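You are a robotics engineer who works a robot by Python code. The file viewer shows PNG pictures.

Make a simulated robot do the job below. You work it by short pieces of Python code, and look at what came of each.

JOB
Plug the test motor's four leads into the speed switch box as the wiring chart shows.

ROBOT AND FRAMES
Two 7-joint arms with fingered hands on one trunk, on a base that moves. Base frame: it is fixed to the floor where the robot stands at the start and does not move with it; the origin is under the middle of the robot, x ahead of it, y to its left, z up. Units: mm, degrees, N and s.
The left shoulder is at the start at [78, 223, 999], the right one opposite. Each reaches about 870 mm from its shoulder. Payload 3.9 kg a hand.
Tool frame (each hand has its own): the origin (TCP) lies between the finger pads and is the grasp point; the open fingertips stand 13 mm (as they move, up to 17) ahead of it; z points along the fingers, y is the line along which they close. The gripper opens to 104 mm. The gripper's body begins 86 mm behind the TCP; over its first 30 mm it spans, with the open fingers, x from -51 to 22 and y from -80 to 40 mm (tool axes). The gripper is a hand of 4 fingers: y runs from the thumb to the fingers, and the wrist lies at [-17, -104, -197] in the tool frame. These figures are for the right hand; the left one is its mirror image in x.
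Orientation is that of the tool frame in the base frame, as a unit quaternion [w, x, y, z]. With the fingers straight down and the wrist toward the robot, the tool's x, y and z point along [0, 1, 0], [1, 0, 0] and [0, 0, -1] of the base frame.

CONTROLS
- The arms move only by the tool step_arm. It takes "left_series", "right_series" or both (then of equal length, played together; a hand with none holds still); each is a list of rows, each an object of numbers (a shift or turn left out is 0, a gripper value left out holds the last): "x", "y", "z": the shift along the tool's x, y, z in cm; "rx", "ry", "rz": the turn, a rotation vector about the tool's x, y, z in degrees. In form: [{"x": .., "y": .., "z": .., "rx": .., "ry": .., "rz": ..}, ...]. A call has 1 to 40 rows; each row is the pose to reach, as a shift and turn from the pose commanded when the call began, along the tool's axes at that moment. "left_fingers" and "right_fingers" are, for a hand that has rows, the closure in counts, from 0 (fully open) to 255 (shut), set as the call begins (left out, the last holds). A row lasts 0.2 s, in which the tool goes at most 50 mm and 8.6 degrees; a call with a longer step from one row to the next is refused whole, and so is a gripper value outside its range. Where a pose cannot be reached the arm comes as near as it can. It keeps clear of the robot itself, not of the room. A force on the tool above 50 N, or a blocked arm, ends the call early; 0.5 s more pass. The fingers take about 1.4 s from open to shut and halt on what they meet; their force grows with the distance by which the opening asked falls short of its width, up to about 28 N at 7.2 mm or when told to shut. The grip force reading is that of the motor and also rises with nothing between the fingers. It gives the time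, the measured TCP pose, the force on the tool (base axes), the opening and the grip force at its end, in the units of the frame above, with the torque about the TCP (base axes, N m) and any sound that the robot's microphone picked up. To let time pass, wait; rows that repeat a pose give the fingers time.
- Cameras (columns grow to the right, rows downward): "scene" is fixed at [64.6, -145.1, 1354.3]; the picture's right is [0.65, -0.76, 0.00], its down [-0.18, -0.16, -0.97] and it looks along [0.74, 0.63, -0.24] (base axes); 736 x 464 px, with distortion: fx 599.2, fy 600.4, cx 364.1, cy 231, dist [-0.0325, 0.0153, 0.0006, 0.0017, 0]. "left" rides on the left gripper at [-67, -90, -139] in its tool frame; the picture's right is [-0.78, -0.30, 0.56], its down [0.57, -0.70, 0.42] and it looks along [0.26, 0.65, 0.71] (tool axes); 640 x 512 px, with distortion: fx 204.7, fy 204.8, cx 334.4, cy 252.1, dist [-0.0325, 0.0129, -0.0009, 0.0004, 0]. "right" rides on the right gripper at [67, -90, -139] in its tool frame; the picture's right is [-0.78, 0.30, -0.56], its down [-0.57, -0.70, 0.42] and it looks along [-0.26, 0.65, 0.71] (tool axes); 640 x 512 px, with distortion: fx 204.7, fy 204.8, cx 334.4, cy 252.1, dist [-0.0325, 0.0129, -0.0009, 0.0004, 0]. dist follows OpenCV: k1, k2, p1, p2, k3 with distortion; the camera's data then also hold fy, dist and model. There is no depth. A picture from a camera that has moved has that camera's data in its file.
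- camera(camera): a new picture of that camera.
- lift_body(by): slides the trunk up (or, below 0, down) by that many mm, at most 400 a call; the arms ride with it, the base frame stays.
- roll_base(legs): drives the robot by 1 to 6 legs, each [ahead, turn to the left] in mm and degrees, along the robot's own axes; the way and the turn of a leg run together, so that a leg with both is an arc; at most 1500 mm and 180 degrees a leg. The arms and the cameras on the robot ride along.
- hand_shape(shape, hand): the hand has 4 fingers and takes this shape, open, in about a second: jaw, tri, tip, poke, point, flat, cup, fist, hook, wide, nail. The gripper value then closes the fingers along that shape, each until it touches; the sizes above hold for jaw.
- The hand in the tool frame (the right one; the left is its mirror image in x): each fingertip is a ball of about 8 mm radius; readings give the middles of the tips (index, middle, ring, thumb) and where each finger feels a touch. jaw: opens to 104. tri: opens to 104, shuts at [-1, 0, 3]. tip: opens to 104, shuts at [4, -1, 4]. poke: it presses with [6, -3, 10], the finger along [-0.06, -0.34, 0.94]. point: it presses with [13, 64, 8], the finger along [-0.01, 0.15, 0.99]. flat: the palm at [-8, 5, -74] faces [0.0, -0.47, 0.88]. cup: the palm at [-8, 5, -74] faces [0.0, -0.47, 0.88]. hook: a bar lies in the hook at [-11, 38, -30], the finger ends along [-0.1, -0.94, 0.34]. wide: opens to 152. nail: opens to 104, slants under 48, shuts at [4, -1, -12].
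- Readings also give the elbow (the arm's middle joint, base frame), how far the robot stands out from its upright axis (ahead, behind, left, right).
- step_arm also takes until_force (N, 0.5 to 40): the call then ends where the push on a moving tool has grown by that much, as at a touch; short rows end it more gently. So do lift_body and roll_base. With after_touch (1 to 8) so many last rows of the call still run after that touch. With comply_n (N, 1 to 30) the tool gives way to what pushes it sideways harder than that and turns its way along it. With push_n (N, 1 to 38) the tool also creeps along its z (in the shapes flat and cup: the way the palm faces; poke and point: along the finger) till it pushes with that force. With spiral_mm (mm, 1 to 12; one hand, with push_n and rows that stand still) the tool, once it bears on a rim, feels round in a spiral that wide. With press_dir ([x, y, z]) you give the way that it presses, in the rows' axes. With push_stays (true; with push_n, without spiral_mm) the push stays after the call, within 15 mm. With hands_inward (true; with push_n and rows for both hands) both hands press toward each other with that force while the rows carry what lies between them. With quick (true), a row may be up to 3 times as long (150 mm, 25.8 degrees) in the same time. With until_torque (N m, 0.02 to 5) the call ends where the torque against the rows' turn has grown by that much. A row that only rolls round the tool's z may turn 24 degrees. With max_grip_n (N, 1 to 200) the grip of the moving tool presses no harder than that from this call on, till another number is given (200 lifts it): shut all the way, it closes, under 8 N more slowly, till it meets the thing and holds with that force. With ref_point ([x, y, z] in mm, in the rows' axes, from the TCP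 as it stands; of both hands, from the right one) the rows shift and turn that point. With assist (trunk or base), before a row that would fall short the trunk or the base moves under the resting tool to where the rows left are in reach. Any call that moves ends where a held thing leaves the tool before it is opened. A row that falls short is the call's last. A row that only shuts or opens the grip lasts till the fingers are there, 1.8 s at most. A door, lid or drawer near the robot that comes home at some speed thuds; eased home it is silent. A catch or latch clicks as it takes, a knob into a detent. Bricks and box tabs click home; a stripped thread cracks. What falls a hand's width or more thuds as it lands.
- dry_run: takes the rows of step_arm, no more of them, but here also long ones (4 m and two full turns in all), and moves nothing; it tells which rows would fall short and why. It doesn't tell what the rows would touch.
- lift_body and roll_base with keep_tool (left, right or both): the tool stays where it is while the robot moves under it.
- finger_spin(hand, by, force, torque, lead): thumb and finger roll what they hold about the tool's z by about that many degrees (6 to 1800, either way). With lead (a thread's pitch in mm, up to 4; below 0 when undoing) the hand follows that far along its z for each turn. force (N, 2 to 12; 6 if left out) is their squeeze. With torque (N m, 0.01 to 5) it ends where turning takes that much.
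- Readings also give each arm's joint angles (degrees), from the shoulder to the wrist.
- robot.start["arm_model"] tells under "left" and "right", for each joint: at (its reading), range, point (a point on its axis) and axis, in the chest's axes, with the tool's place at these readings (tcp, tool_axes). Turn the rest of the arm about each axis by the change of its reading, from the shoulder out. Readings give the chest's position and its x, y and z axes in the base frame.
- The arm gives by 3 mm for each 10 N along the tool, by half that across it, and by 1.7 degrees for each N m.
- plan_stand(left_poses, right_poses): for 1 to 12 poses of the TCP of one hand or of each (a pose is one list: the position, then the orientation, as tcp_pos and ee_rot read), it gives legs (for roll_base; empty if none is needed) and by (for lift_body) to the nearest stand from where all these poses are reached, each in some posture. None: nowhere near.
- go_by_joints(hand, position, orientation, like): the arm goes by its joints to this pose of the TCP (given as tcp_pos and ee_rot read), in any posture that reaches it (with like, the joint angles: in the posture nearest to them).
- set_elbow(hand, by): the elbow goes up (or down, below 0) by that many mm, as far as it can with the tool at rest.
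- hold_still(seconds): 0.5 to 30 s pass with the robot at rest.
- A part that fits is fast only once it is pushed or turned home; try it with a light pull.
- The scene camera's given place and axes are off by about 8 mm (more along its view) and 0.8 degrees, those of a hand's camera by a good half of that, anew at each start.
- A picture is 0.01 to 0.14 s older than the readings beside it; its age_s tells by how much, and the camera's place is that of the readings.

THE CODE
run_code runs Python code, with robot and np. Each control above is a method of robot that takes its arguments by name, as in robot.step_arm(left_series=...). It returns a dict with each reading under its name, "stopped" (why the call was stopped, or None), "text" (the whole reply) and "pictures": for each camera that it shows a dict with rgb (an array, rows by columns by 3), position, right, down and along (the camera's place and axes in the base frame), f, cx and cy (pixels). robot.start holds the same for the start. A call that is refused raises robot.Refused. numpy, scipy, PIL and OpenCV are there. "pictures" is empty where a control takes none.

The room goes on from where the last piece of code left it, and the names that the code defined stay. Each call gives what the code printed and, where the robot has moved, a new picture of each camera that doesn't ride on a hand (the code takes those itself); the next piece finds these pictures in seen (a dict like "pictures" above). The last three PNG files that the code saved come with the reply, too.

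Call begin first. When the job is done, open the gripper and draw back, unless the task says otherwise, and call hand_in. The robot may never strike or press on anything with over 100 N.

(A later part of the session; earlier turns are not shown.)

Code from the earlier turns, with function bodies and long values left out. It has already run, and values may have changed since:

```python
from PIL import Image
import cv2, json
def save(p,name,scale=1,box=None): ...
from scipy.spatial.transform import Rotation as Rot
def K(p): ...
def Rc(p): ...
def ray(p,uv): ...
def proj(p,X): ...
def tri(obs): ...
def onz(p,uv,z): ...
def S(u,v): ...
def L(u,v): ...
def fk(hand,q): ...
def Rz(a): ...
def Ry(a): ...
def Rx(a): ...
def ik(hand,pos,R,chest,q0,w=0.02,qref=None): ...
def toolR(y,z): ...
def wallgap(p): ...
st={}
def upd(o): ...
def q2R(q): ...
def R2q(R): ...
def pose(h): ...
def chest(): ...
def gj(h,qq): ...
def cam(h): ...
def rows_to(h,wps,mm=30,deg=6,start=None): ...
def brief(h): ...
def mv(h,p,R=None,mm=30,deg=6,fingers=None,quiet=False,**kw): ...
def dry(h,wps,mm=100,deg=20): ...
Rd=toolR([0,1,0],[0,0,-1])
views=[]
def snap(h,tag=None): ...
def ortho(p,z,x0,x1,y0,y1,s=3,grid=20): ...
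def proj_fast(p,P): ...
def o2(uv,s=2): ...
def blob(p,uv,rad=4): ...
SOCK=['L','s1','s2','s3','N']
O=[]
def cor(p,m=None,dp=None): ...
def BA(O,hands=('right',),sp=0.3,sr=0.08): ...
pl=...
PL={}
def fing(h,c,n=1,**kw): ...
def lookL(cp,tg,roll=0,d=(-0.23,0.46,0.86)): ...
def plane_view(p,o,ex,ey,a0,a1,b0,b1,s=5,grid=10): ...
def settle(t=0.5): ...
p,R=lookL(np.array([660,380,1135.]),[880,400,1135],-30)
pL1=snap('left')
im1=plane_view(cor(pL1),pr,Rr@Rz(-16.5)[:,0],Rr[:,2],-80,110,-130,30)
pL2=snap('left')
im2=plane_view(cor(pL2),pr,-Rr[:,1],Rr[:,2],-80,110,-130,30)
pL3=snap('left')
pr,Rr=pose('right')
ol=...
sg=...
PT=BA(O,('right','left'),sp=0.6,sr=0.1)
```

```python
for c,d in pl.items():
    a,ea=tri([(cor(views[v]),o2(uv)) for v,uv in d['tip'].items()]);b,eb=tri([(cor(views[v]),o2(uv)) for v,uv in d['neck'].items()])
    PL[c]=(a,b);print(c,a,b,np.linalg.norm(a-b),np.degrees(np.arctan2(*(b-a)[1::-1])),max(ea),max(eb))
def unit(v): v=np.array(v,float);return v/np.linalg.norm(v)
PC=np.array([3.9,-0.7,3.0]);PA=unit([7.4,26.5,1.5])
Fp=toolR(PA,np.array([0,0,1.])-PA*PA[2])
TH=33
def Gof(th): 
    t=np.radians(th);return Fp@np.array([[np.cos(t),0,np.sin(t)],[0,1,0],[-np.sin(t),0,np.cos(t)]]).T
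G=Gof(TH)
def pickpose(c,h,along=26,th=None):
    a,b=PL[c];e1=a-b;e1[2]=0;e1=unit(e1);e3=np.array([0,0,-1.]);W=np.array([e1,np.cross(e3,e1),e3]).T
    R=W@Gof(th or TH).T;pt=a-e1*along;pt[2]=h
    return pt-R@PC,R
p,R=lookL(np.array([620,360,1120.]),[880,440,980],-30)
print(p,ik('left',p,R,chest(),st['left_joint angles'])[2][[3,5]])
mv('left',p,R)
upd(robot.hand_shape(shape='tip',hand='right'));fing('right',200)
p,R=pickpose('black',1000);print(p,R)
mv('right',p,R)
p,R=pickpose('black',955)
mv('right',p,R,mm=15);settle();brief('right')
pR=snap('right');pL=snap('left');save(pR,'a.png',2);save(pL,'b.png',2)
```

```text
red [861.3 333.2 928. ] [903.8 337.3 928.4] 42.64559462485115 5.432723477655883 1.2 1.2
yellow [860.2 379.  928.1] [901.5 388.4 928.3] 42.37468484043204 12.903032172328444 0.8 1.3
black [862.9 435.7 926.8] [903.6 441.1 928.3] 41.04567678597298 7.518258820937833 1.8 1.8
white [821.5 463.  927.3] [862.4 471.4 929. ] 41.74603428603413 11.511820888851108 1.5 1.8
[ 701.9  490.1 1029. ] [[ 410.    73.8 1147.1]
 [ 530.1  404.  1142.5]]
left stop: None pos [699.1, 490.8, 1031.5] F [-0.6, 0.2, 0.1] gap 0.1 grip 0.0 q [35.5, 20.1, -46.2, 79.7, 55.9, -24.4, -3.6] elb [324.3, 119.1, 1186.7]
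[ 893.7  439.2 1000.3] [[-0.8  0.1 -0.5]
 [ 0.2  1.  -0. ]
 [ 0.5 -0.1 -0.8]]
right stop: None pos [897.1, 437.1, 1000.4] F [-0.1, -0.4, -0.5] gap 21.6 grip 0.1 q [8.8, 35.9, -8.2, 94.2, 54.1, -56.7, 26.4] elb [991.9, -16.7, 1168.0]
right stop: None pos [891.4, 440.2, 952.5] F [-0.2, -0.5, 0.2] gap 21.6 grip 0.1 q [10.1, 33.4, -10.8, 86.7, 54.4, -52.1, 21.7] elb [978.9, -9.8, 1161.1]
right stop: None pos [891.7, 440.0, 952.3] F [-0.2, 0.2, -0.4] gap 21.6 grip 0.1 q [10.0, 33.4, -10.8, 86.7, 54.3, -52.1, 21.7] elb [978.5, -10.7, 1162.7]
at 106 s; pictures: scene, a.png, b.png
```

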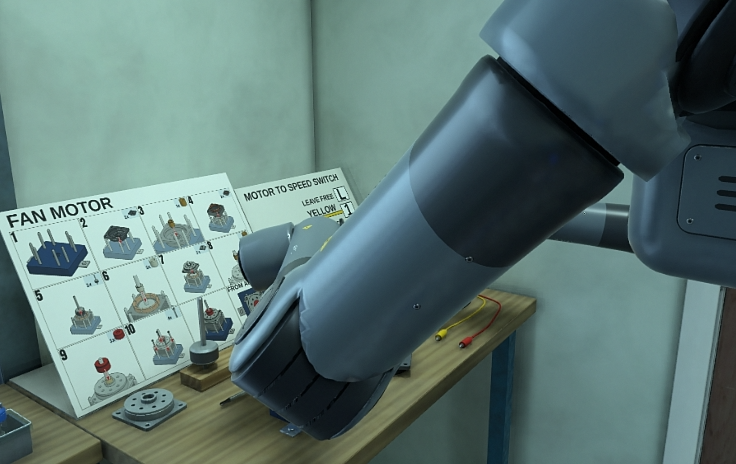

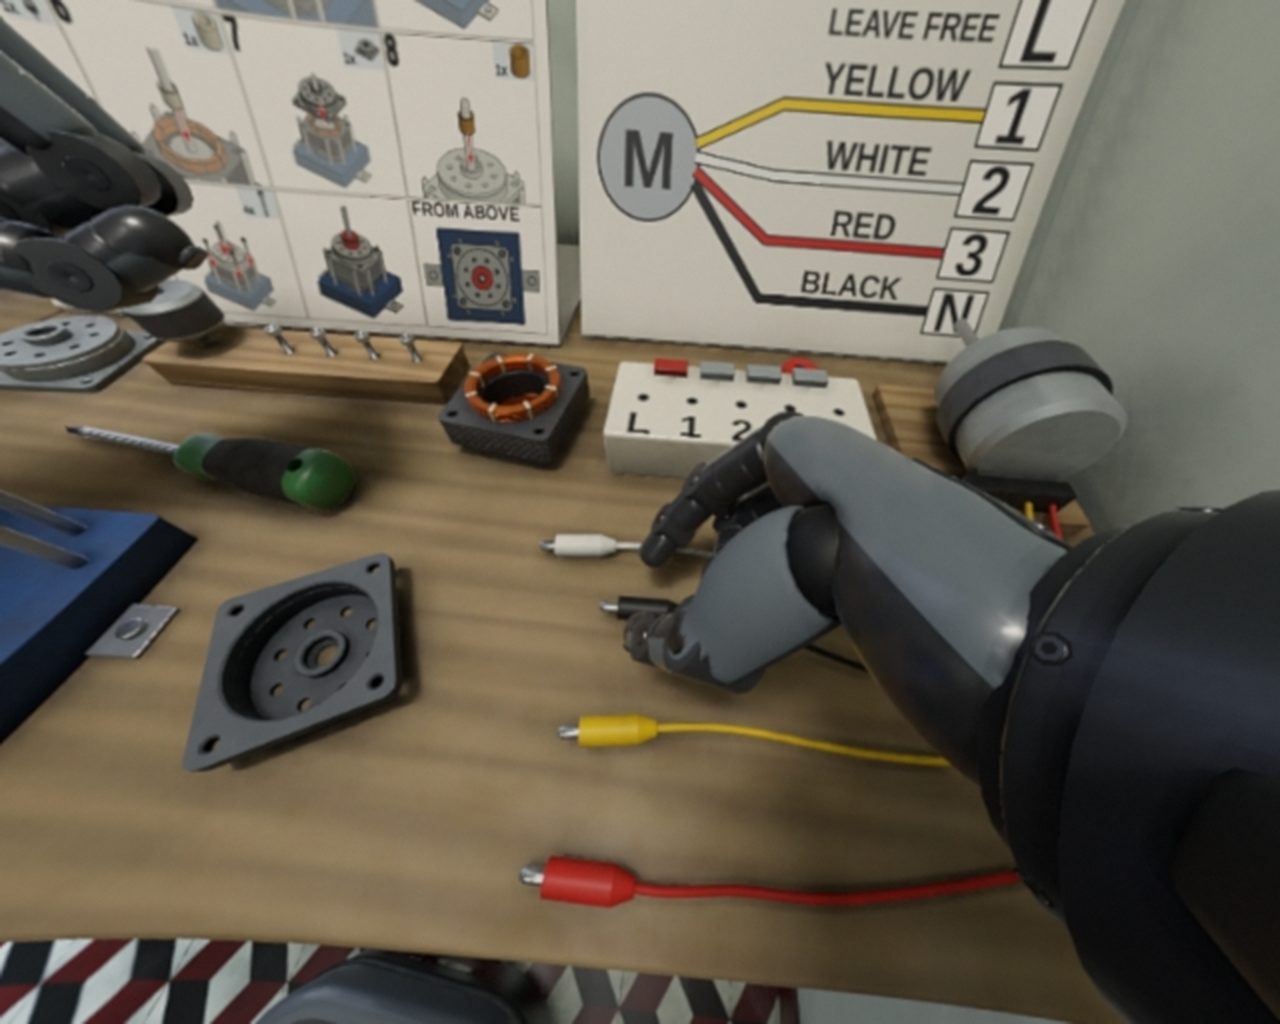

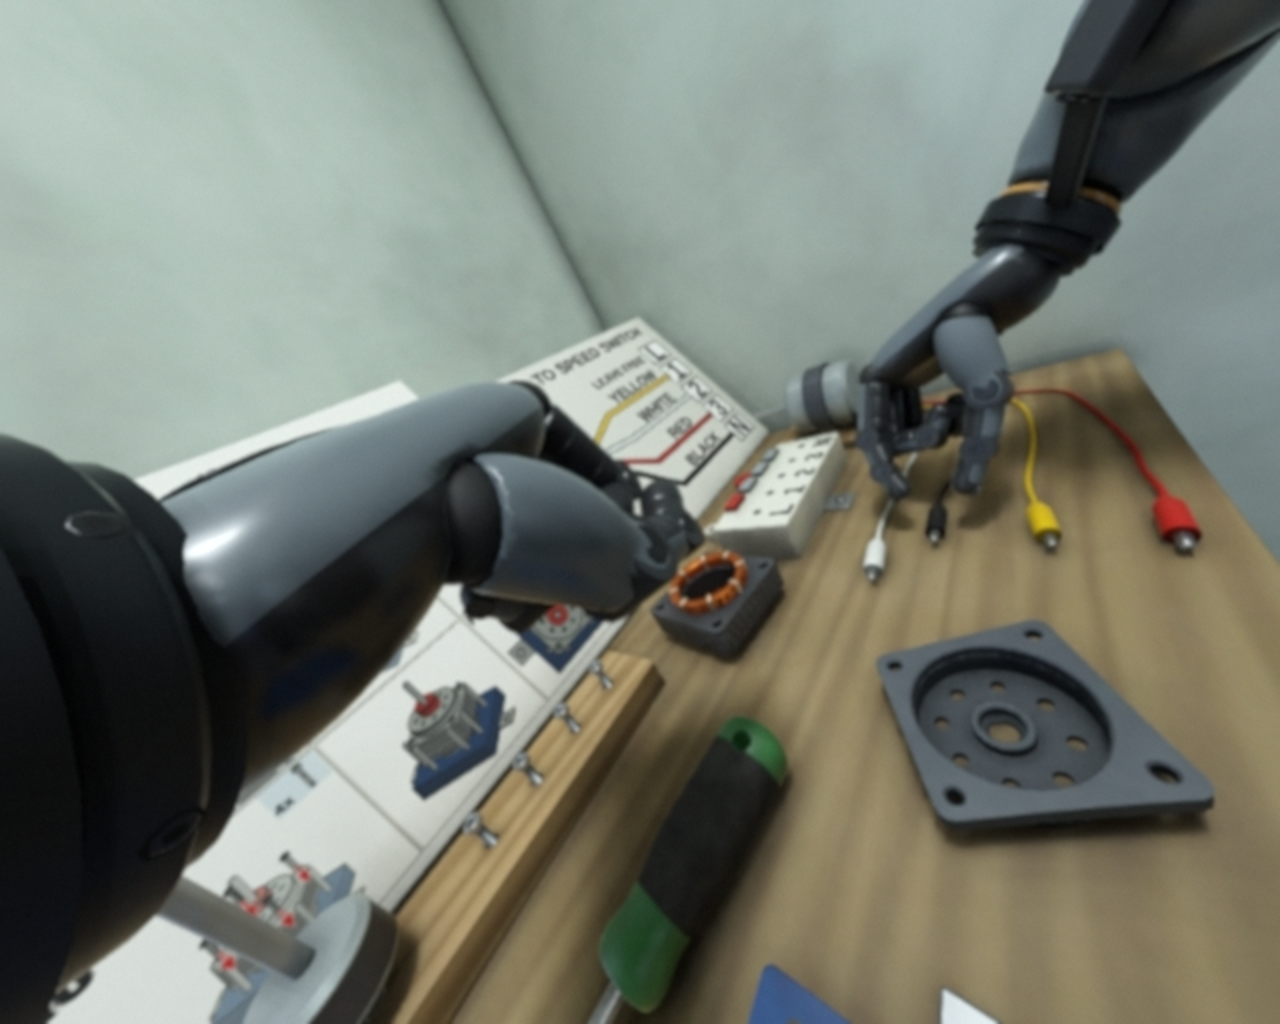

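```python
def zoom(p,X,half=45,s=7,marks=(),circ=()):
    c=cor(p);u,v=proj_fast(c,X)[0];u0,v0=int(u)-half,int(v)-half
    im=np.array(Image.fromarray(p['rgb']).crop((u0,v0,u0+2*half,v0+2*half)).resize((2*half*s,2*half*s),Image.BICUBIC))
    im=(255*(im/255.)**0.7).astype(np.uint8)
    for m in marks:
        a=(proj_fast(c,m)[0]-[u0,v0]+0.5)*s-0.5;cv2.circle(im,tuple(int(round(x)) for x in a),2,(0,255,255),-1)
    for m,r_ in circ:
        d=unit(m-c['position']);e=unit(np.cross(d,[0.1,0.2,1]));f_=np.cross(d,e);t=np.linspace(0,2*np.pi,24)[:,None]
        a=(proj_fast(c,m+r_*(np.cos(t)*e+np.sin(t)*f_))-[u0,v0]+0.5)*s-0.5
        for x in a: cv2.circle(im,tuple(int(round(y)) for y in x),1,(0,255,0),-1)
    cv2.putText(im,f'{u0},{v0} x{s}',(3,14),0,0.5,(255,255,0),1)
    return im
def tips(): 
    p,R=pose('right');return np.array(st['right_fingertips'])@R.T+p
def pinch():
    p,R=pose('right');return p+R@PC
T=tips();print(T,pinch())
a,b=PL['black']
save(np.hstack([zoom(q,pinch()-[0,0,10],marks=[a,b],circ=[(T[0],8),(T[3],8)]) for q in (pR,pL)]),'a.png')
```

```text
[[884.5 458.6 951.1]
 [925.  435.8 986.2]
 [944.9 429.2 981.9]
 [887.9 420.5 951.7]] [886.7 439.9 951.9]
at 106 s; pictures: a.png
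```

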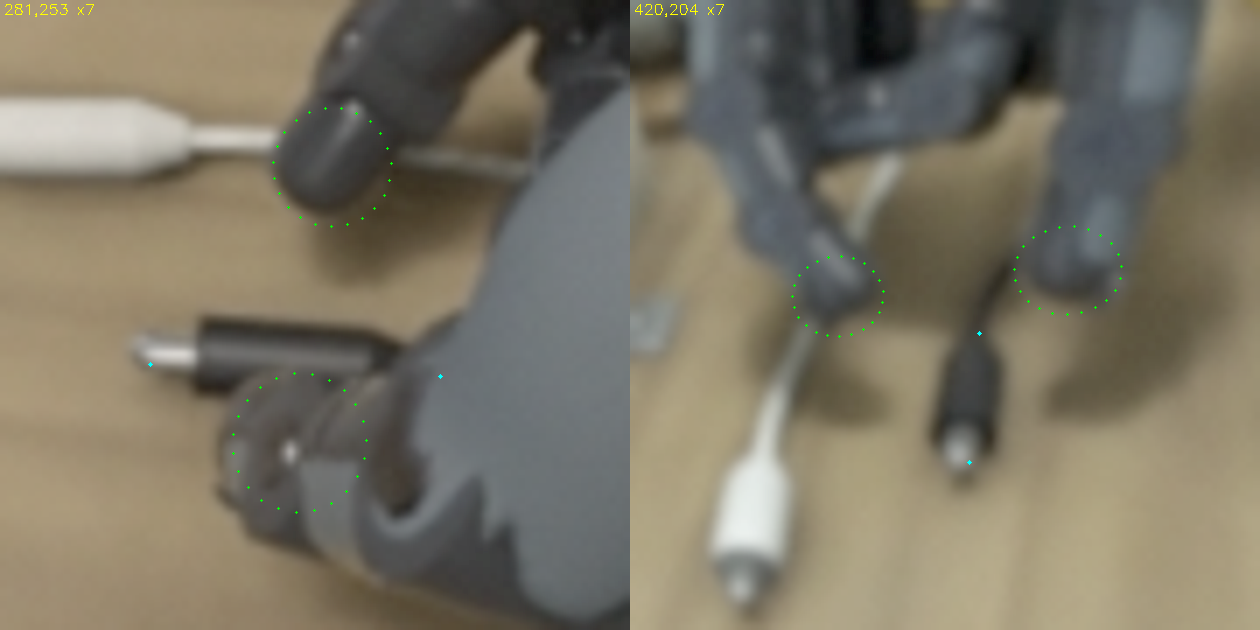

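```python
def rel(h,d,mm=2,fingers=None,hold=0,quiet=False,**kw):
    p0,R0=pose(h);rows=rows_to(h,[(p0+np.array(d,float),R0)],mm,6);rows+= [rows[-1]]*hold
    a={h+'_series':rows}
    if fingers is not None:a[h+'_fingers']=int(fingers)
    o=upd(robot.step_arm(**a,**kw))
    if not quiet: brief(h)
    return o
rel('right',[0,0.7,-12],mm=4,until_force=3)
o=rel('right',[0,0,-14],mm=0.7,until_force=3);print(o['text'])
settle();brief('right');T=tips();print(T,pinch())
pR=snap('right');pL=snap('left')
save(np.hstack([zoom(q,pinch(),marks=[a,b],circ=[(T[0],8),(T[3],8)]) for q in (pR,pL)]),'a.png')
```

```text
right stop: None pos [891.2, 440.8, 941.1] F [-0.3, -0.5, 0.0] gap 21.6 grip 0.0 q [10.6, 32.6, -11.4, 84.4, 54.6, -50.8, 20.3] elb [974.5, -8.5, 1161.7]
right stop: stopped in row 19 (right hand): the force on the tool changed by as much as was asked; the commanded pose now lies on the row's line, as far along as the tool got pos [891.8, 442.2, 931.8] F [0.3, -0.1, 1.5] gap 21.8 grip 0.1 q [11.1, 32.1, -11.8, 82.4, 54.9, -49.7, 19.1] elb [972.3, -4.5, 1160.2]
time_s: 111.1
left_tcp_pos: [699.6, 489.5, 1031.8]
left_ee_rot: [0.208, 0.38, 0.883, 0.179]
left_ft_force: [0.0, -0.4, 0.6]
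left_wrist_torque: [0.01, -0.01, 0.0]
left_finger_gap: 0.1
left_grip_force: 0.1
left_shape: fist
left_fingertips: [[-7.4, -5.5, -54.4], [11.2, -7.0, -56.2], [29.7, -9.7, -60.7], [-20.7, 15.5, -18.0]]
left_joint angles: [35.3, 20.1, -46.1, 79.8, 55.8, -24.4, -3.7]
left_elbow: [324.3, 119.1, 1186.7]
right_tcp_pos: [891.8, 442.2, 931.8]
right_ee_rot: [-0.28, 0.073, 0.957, -0.033]
right_ft_force: [0.3, -0.1, 1.5]
right_wrist_torque: [0.02, 0.0, 0.01]
right_finger_gap: 21.8
right_grip_force: 0.1
right_shape: tip
right_fingertips: [[8.3, 17.6, 4.5], [-10.4, -3.6, -46.4], [-30.3, -7.2, -53.4], [-0.3, -19.6, 3.0]]
right_touch: [-, -, -, [-6.4, -22.0, 12.9]]
right_joint angles: [11.1, 32.1, -11.8, 82.4, 54.9, -49.7, 19.1]
right_elbow: [972.3, -4.5, 1160.2]
right joints allow a turn about the tool's z of: [120.0, -60.0]
trunk travel left (down, up): [-849.0, 91.0]
robot x, y, heading: [598.4, -151.4, 88.6]
stands out: [689.0, 235.0, 361.0, 440.0]
chest position: [599.8, -153.7, 1395.6]
chest axes: [[0.0228, 0.9997, 0.0], [-0.9997, 0.0228, 0.0], [0.0, 0.0, 1.0]]
stopped in row 19 (right hand): the force on the tool changed by as much as was asked; the commanded pose now lies on the row's line, as far along as the tool got
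right stop: None pos [891.4, 441.7, 931.9] F [0.0, 0.2, 0.8] gap 21.8 grip 0.1 q [10.9, 32.0, -11.8, 82.7, 54.8, -49.7, 19.3] elb [973.3, -5.7, 1160.1]
[[884.2 460.3 930.7]
 [924.7 437.5 965.8]
 [944.6 430.9 961.5]
 [887.6 422.2 931.3]] [886.4 441.6 931.5]
at 112 s; pictures: scene, a.png
```

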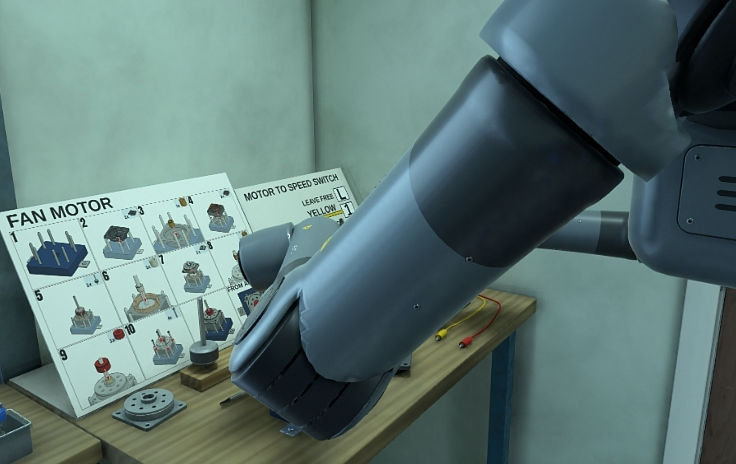

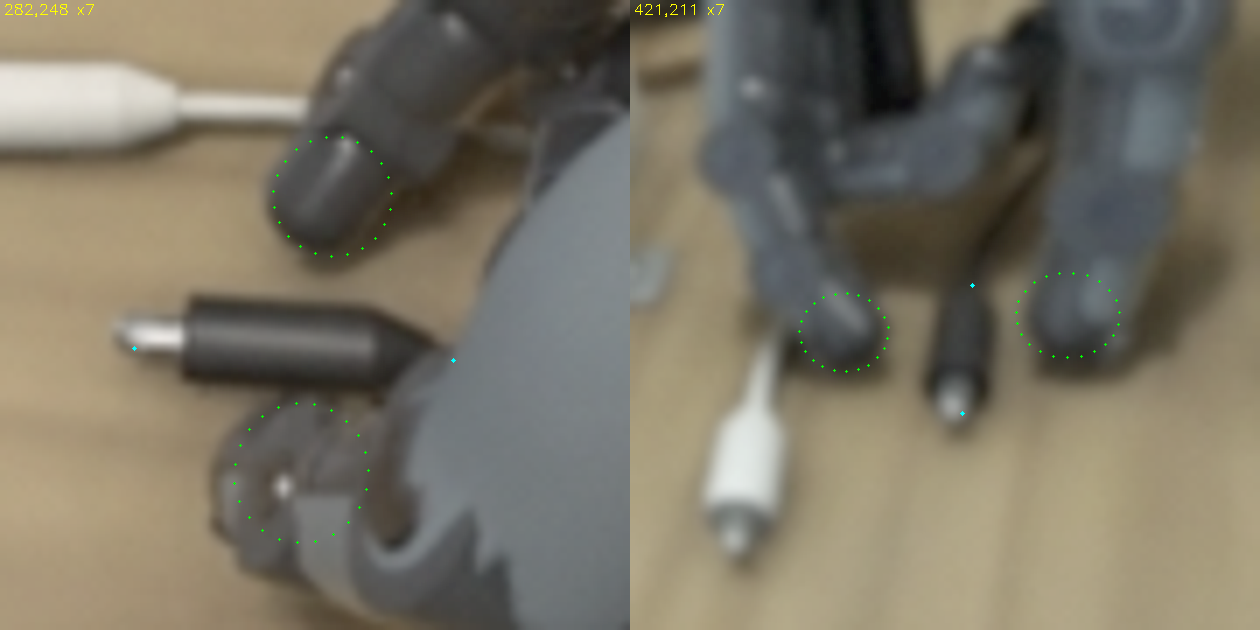

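```python
p,R=pose('right');print('touch',p+R@np.array([-6.4,-22,12.9]))
dn=(R.T@np.array([0,0,-1.])).tolist()
o=fing('right',255,n=8,max_grip_n=10,push_n=3,press_dir=dn);brief('right');print(st['right_fingertips'],o.get('right_touch'))
settle();brief('right');T=tips();print(T,pinch())
pR=snap('right');pL=snap('left')
save(np.hstack([zoom(q,pinch(),circ=[(T[0],8),(T[3],8)]) for q in (pR,pL)]),'a.png')
```

```text
touch [887.  418.7 920. ]
right stop: None pos [890.9, 440.5, 931.3] F [-0.2, -1.1, 2.4] gap 4.7 grip 5.2 q [10.9, 32.0, -11.8, 82.6, 54.9, -49.6, 19.1] elb [973.3, -5.7, 1160.1]
[[7.2, 5.2, 3.2], [-11.2, -2.7, -52.4], [-29.9, -6.2, -59.2], [1.0, -8.6, 1.6]] [[5.6, 3.1, 4.4], None, None, [-0.9, -5.8, 6.5]]
right stop: None pos [890.9, 440.5, 931.3] F [-0.7, -0.5, 2.3] gap 4.7 grip 5.2 q [10.9, 32.0, -11.8, 82.6, 54.9, -49.6, 19.1] elb [973.3, -5.7, 1160.1]
[[883.8 446.7 931.9]
 [928.2 437.1 969.7]
 [947.  430.9 965.9]
 [888.2 432.1 931.4]] [885.9 440.4 930.9]
at 115 s; pictures: scene, a.png
```

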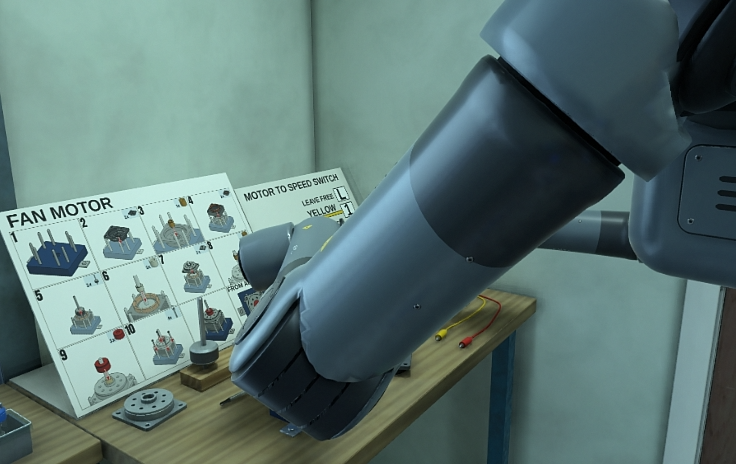

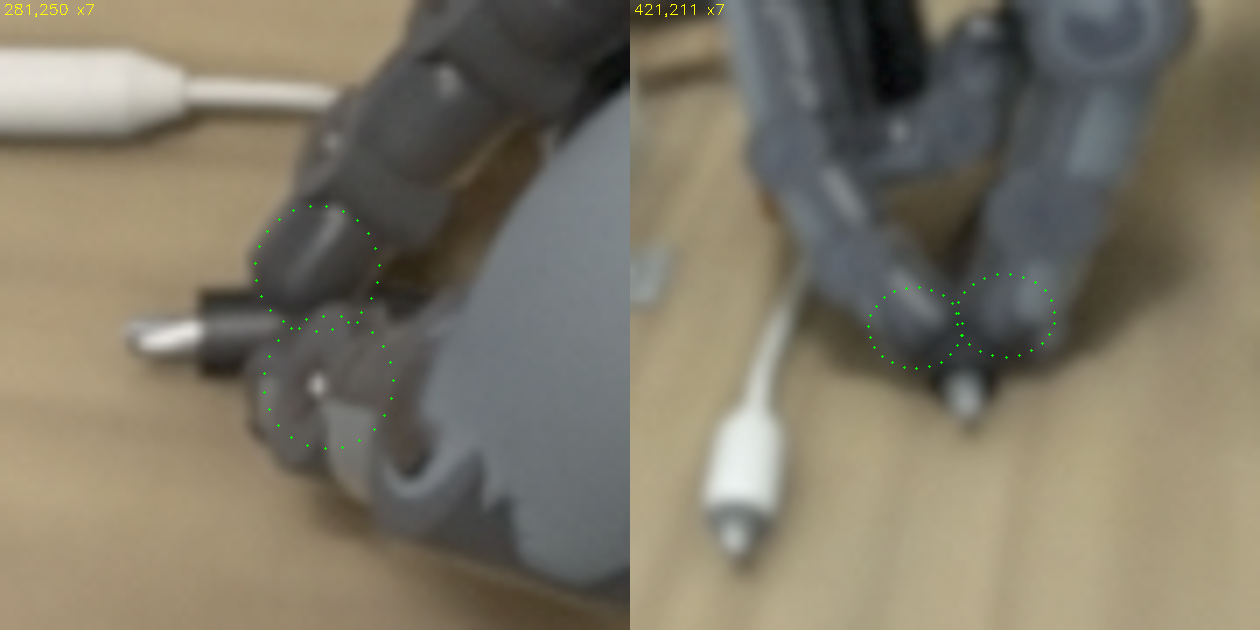

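```python
o=rel('right',[0,0,7],mm=2,hold=2);print(st['right_fingertips'],o.get('right_touch'))
settle();brief('right');T=tips();print(T,pinch())
pR=snap('right');pL=snap('left')
save(np.hstack([zoom(q,pinch(),circ=[(T[0],8),(T[3],8)]) for q in (pR,pL)]),'a.png')
```

```text
right stop: None pos [891.2, 440.7, 937.8] F [-0.2, -0.8, -0.7] gap 2.1 grip 4.7 q [10.7, 32.4, -11.5, 83.7, 54.6, -50.3, 19.9] elb [971.8, -8.3, 1159.9]
[[7.0, 3.8, 2.8], [-10.9, -2.8, -55.7], [-30.4, -4.8, -61.6], [-0.2, -8.1, 1.2]] [[2.6, 4.4, 10.0], None, None, [0.1, -4.9, 5.5]]
right stop: None pos [891.2, 440.8, 937.8] F [0.6, 0.6, 0.1] gap 1.1 grip 4.5 q [10.7, 32.4, -11.5, 83.7, 54.6, -50.3, 19.9] elb [971.8, -8.3, 1159.9]
[[884.3 445.6 938.8]
 [930.  437.5 979.2]
 [949.2 432.5 974. ]
 [889.7 432.7 937.5]] [886.2 440.7 937.4]
at 117 s; pictures: scene, a.png
```

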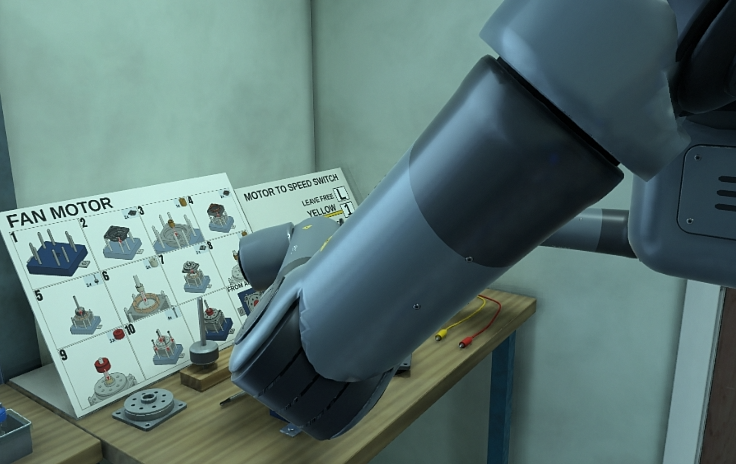

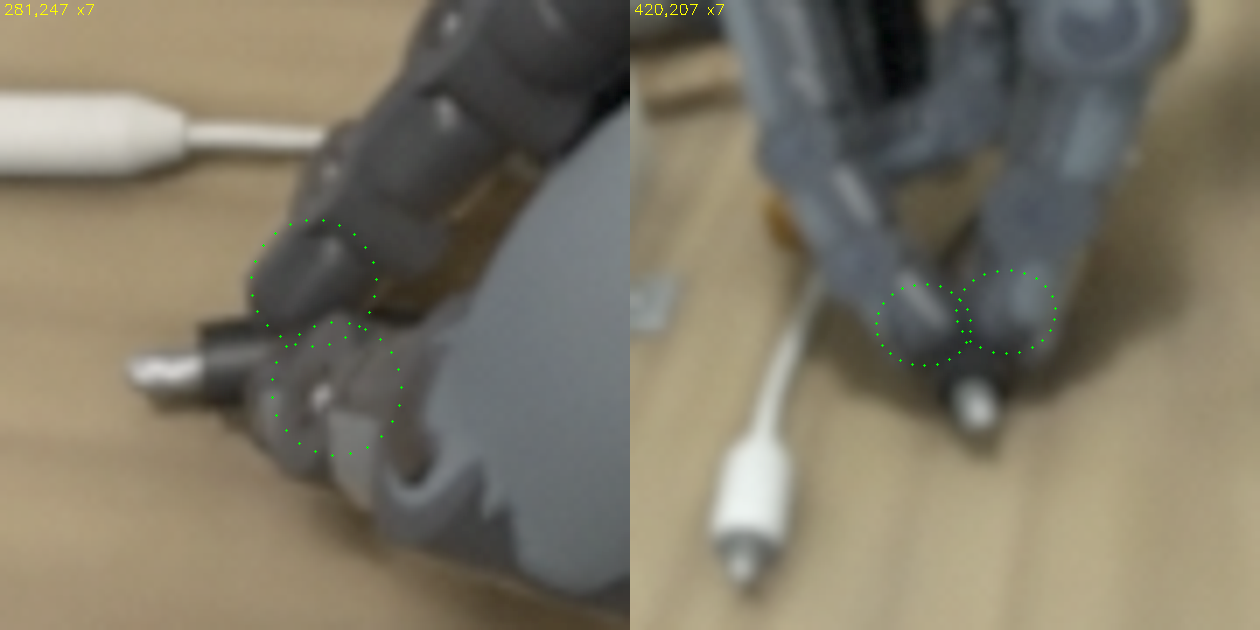

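```python
o=rel('right',[0,0,-6],mm=1,until_force=2)
fing('right',200,n=3);brief('right')
rel('right',[0,0,35],mm=8)
upd(robot.hand_shape(shape='nail',hand='right'))
F_=[]
for c in [200,215,222,226]:
    fing('right',c,n=2);print(c,st['right_finger_gap'],st['right_fingertips'])
fing('right',203,n=2)
settle()
pR=snap('right');pL=snap('left')
save(ortho(cor(pR),926.5,810,930,400,490,8,10),'a.png');save(pL,'b.png',2)
```

```text
right stop: stopped in row 6 (right hand): the force on the tool changed by as much as was asked; the commanded pose now lies on the row's line, as far along as the tool got pos [890.6, 440.8, 933.0] F [-0.8, 0.7, 1.1] gap 0.9 grip 5.7 q [10.9, 32.1, -11.7, 82.9, 54.8, -49.9, 19.3] elb [971.6, -6.7, 1157.8]
right stop: None pos [890.7, 440.9, 932.6] F [0.6, 0.4, 0.3] gap 21.8 grip 0.1 q [10.9, 32.1, -11.7, 82.8, 54.8, -49.8, 19.3] elb [971.6, -6.7, 1157.8]
right stop: None pos [891.8, 442.2, 969.2] F [-0.3, -0.2, 0.2] gap 21.8 grip 0.1 q [10.3, 34.0, -10.2, 88.5, 54.3, -54.0, 23.3] elb [978.2, -9.8, 1161.3]
200 23.5 [[9.0, 16.6, -11.9], [-10.6, -4.0, -46.4], [-29.7, -6.8, -53.2], [0.8, -20.0, -12.7]]
215 17.0 [[8.7, 15.3, -12.4], [-10.9, -2.7, -44.5], [-29.7, -6.8, -53.2], [1.4, -16.2, -12.6]]
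222 12.4 [[8.6, 11.8, -11.5], [-10.9, -3.0, -45.6], [-30.8, -6.6, -54.7], [1.1, -13.9, -13.6]]
226 12.1 [[7.7, 13.1, -11.5], [-10.9, -3.0, -45.6], [-30.1, -7.1, -53.9], [0.6, -15.2, -12.5]]
at 129 s; pictures: scene, a.png, b.png
```

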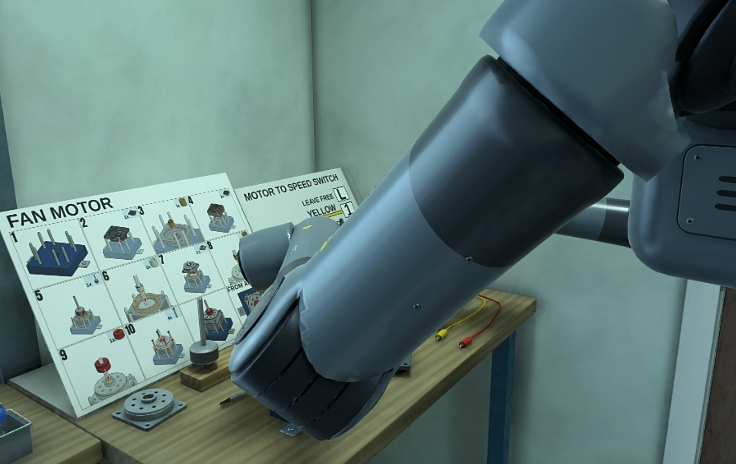

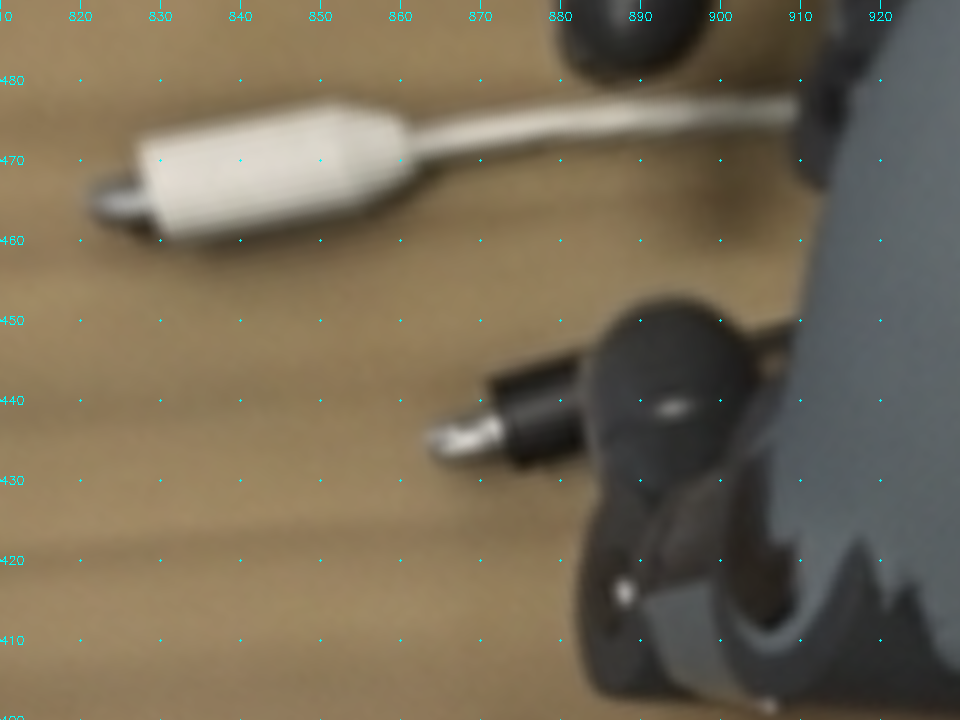

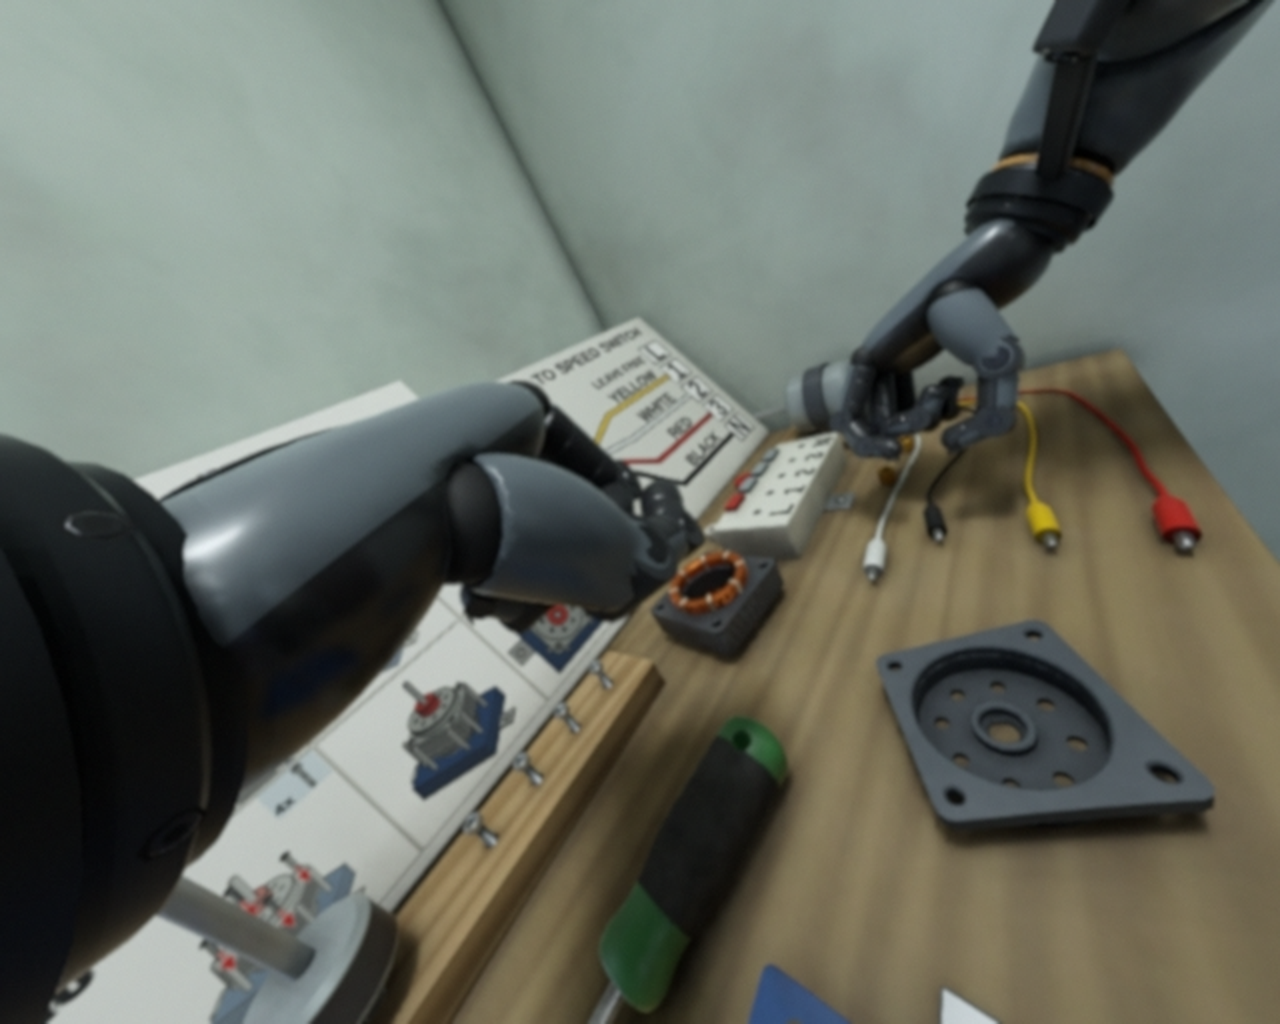

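```python
PC=np.array([4.3,-1.0,-12.3]);PA=unit([7.4,24,1.0])
Fp=toolR(PA,np.array([0,0,1.])-PA*PA[2]);TH=22
def setplug(c,tip,yaw,z=926.5):
    a=np.array([tip[0],tip[1],z]);PL[c]=(a,a+42*np.array([np.cos(np.radians(yaw)),np.sin(np.radians(yaw)),0]))
setplug('black',(863,434),18)
def mvp(h,p,R,mm=20,tol=0.7,n=2,**kw):
    mv(h,p,R,mm=mm,quiet=True,**kw)
    for i in range(n):
        if st['stopped']: break
        pp,RR=pose(h)
        if np.linalg.norm(pp-p)<tol and Rot.from_matrix(RR.T@R).magnitude()<0.008: break
        mv(h,p,R,mm=5,quiet=True,**kw)
    brief(h)
p,R=pickpose('black',965)
mvp('right',p+[25,15,0],R);settle()
pR=snap('right')
save(ortho(cor(pR),926.5,810,930,400,490,8,10),'a.png')
```

```text
right stop: None pos [912.3, 457.5, 952.9] F [0.2, -1.1, -0.6] gap 20.7 grip 0.0 q [16.0, 36.3, -15.2, 82.0, 52.8, -53.8, 12.9] elb [985.7, 16.3, 1174.0]
at 132 s; pictures: scene, a.png
```

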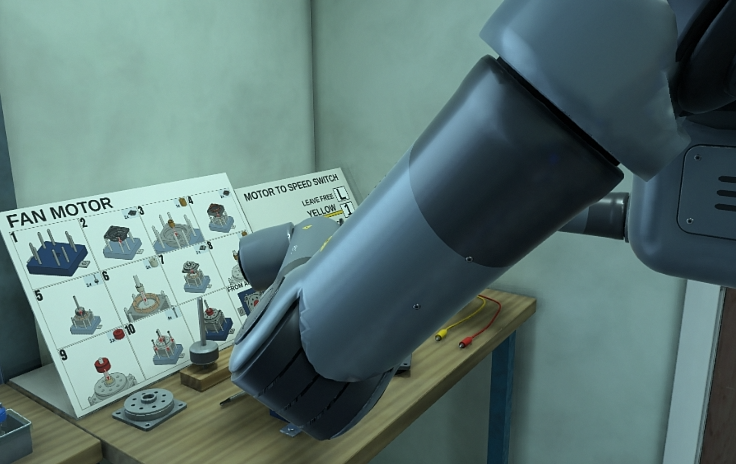

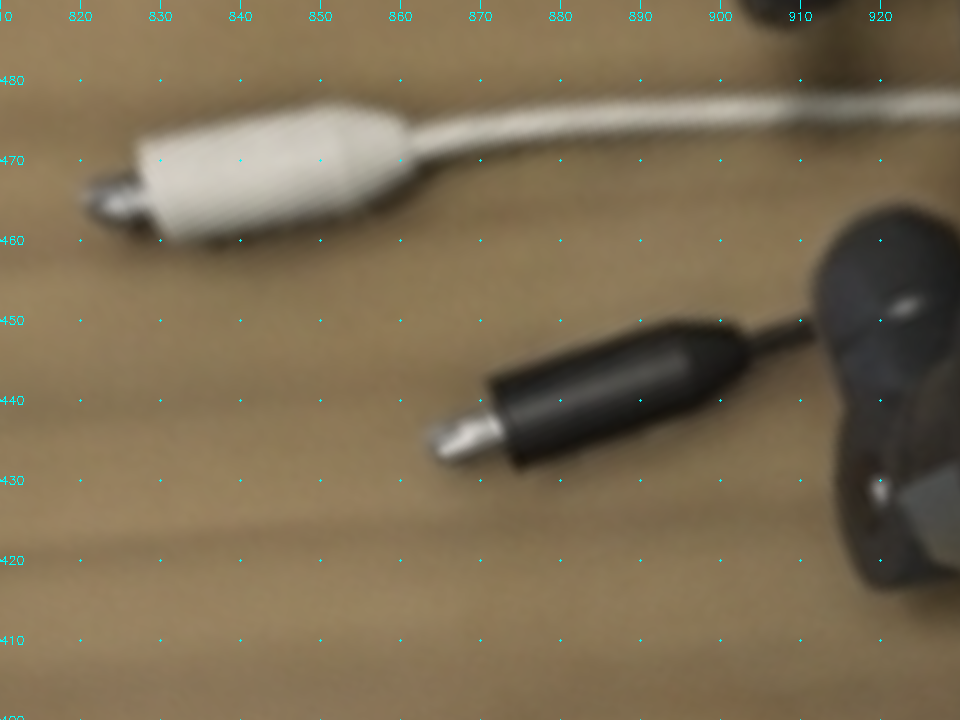

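```python
setplug('black',(863.3,434),17.3)
p,R=pickpose('black',945,along=25)
mvp('right',p,R,mm=10)
o=rel('right',[0,0,-20],mm=1,until_force=3);print(o.get('right_touch'))
settle();brief('right');T=tips();print(T,pinch())
pR=snap('right');pL=snap('left')
a,b=PL['black']
save(np.hstack([zoom(q,pinch(),marks=[a,b],circ=[(T[0],7),(T[3],7)]) for q in (pR,pL)]),'a.png')
```

```text
right stop: None pos [887.1, 441.6, 931.4] F [-0.7, 0.3, 1.1] gap 20.7 grip 0.1 q [13.0, 33.8, -16.8, 84.3, 48.8, -51.4, 15.8] elb [975.3, 2.8, 1163.6]
right stop: stopped in row 19 (right hand): the force on the tool changed by as much as was asked; the commanded pose now lies on the row's line, as far along as the tool got pos [886.4, 441.7, 916.0] F [-0.2, 0.5, 0.5] gap 20.8 grip 0.1 q [13.3, 32.8, -17.5, 81.4, 49.1, -49.4, 14.2] elb [971.8, 4.0, 1162.3]
[None, None, None, [-3.8, -11.8, -5.7]]
right stop: None pos [886.5, 441.9, 916.3] F [0.1, -0.7, 1.5] gap 22.0 grip 0.0 q [13.3, 32.9, -17.4, 81.4, 49.1, -49.4, 14.2] elb [971.8, 4.0, 1162.3]
[[882.1 460.6 928.9]
 [913.6 442.  954.7]
 [934.5 438.2 955.6]
 [890.8 423.8 930.3]] [887.1 441.9 929.4]
at 139 s; pictures: scene, a.png
```

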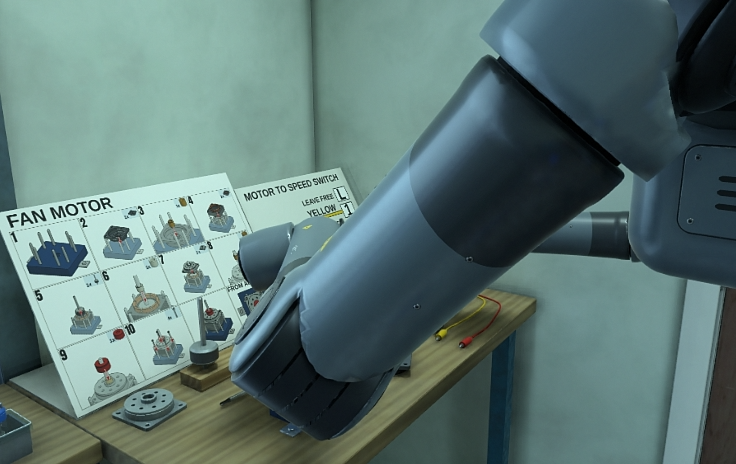

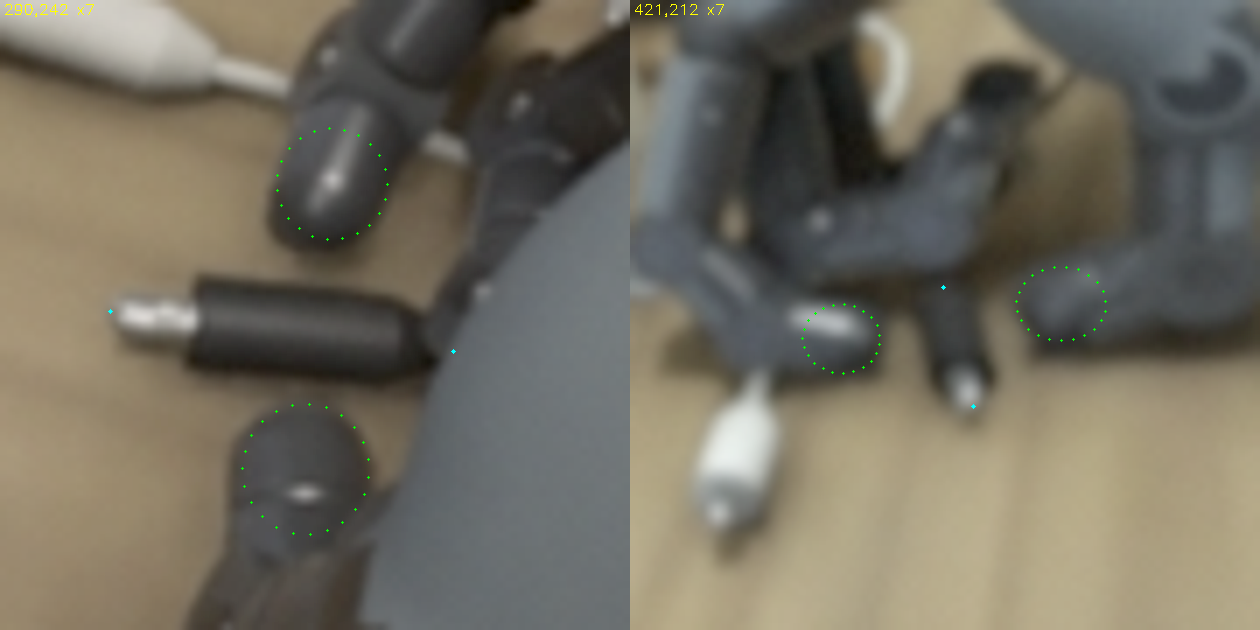

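```python
def look2(X=None,half=45,s=7,marks=(),circ=True,name='a.png'):
    global pR,pL
    settle();T=tips();pR=snap('right');pL=snap('left');X=pinch() if X is None else X
    save(np.hstack([zoom(q,X,half,s,marks=marks,circ=[(T[0],7),(T[3],7)] if circ else []) for q in (pR,pL)]),name)
p,R=pose('right');dn=(R.T@np.array([0,0,-1.])).tolist()
o=fing('right',203,n=5,push_n=3,press_dir=dn);brief('right');print(o.get('right_touch'))
o=fing('right',255,n=10,max_grip_n=5,push_n=3,press_dir=dn);brief('right');print(st['right_fingertips'],o.get('right_touch'))
look2();brief('right');print(tips(),pinch())
```

```text
right stop: None pos [886.4, 442.2, 915.7] F [0.1, 0.8, 2.1] gap 21.9 grip 0.1 q [13.6, 32.8, -17.7, 81.2, 48.7, -49.7, 14.5] elb [972.4, 8.4, 1163.8]
[[4.2, 20.9, -5.6], None, None, [-2.9, -12.5, -5.7]]
right stop: None pos [886.6, 442.0, 916.0] F [-0.8, 0.3, 3.2] gap 6.6 grip 4.9 q [13.6, 32.8, -17.7, 81.2, 48.7, -49.7, 14.6] elb [972.4, 8.4, 1163.8]
[[8.3, 7.6, -11.2], [-9.8, -3.1, -54.5], [-29.0, -6.1, -61.8], [0.8, -14.3, -13.5]] [[6.0, 3.0, -11.4], None, None, [-1.1, -8.3, -9.7]]
right stop: None pos [886.5, 442.0, 916.0] F [0.8, -1.2, 3.2] gap 6.6 grip 5.0 q [13.6, 32.8, -17.7, 81.2, 48.7, -49.8, 14.6] elb [972.4, 8.4, 1163.8]
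[[882.8 450.6 928.8]
 [915.7 443.  963.2]
 [936.2 440.2 963.1]
 [890.9 428.8 929.9]] [887.  442.  929.1]
at 143 s; pictures: scene, a.png
```

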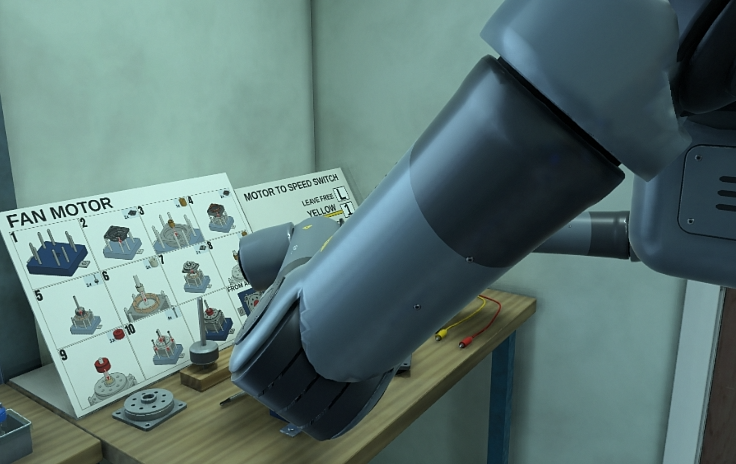

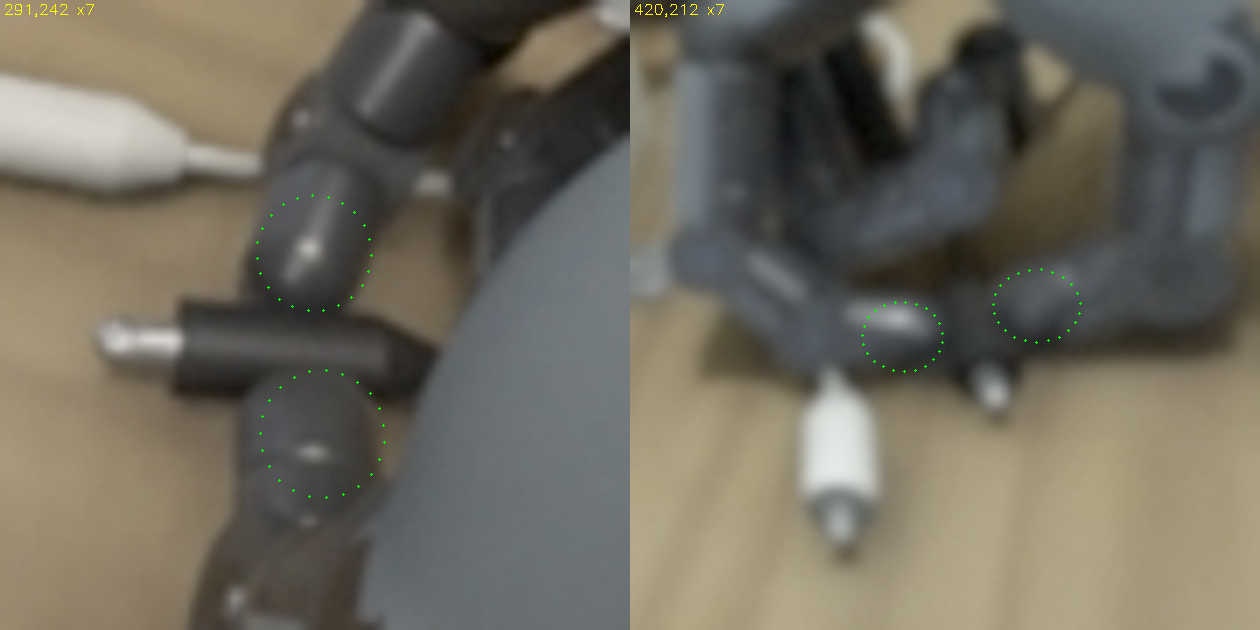

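```python
o=rel('right',[0,0,12],mm=6,hold=2);print(st['right_fingertips'],o.get('right_touch'))
look2();brief('right');print(tips(),pinch())
o=settle(2);brief('right');print(st['right_fingertips'],o.get('right_touch'))
```

```text
right stop: None pos [884.8, 442.4, 926.8] F [0.6, -0.5, -1.2] gap 5.2 grip 3.1 q [13.3, 33.5, -17.1, 83.4, 48.5, -51.2, 15.7] elb [974.3, 3.2, 1164.0]
[[8.3, 7.6, -11.2], [-10.9, -4.5, -53.4], [-29.7, -6.2, -59.7], [-0.5, -14.9, -13.1]] [[5.5, 3.2, -10.5], None, None, [1.6, -8.4, -11.0]]
right stop: None pos [884.8, 442.4, 926.8] F [-0.2, -1.0, -0.5] gap 5.2 grip 3.2 q [13.3, 33.5, -17.1, 83.3, 48.5, -51.2, 15.7] elb [977.0, 5.9, 1165.3]
[[881.1 451.  939.6]
 [914.6 441.9 972.7]
 [934.4 440.3 971.7]
 [890.2 428.6 939.9]] [885.3 442.4 939.9]
right stop: None pos [884.7, 442.4, 926.7] F [0.5, 0.0, -0.1] gap 5.2 grip 2.3 q [13.3, 33.5, -17.1, 83.3, 48.5, -51.2, 15.7] elb [976.2, 5.5, 1166.0]
[[8.3, 7.6, -11.2], [-10.9, -4.5, -53.4], [-29.7, -6.2, -59.7], [-0.5, -14.9, -13.1]] [[4.4, 2.7, -10.0], None, None, [2.1, -7.8, -11.3]]
at 147 s; pictures: scene, a.png
```

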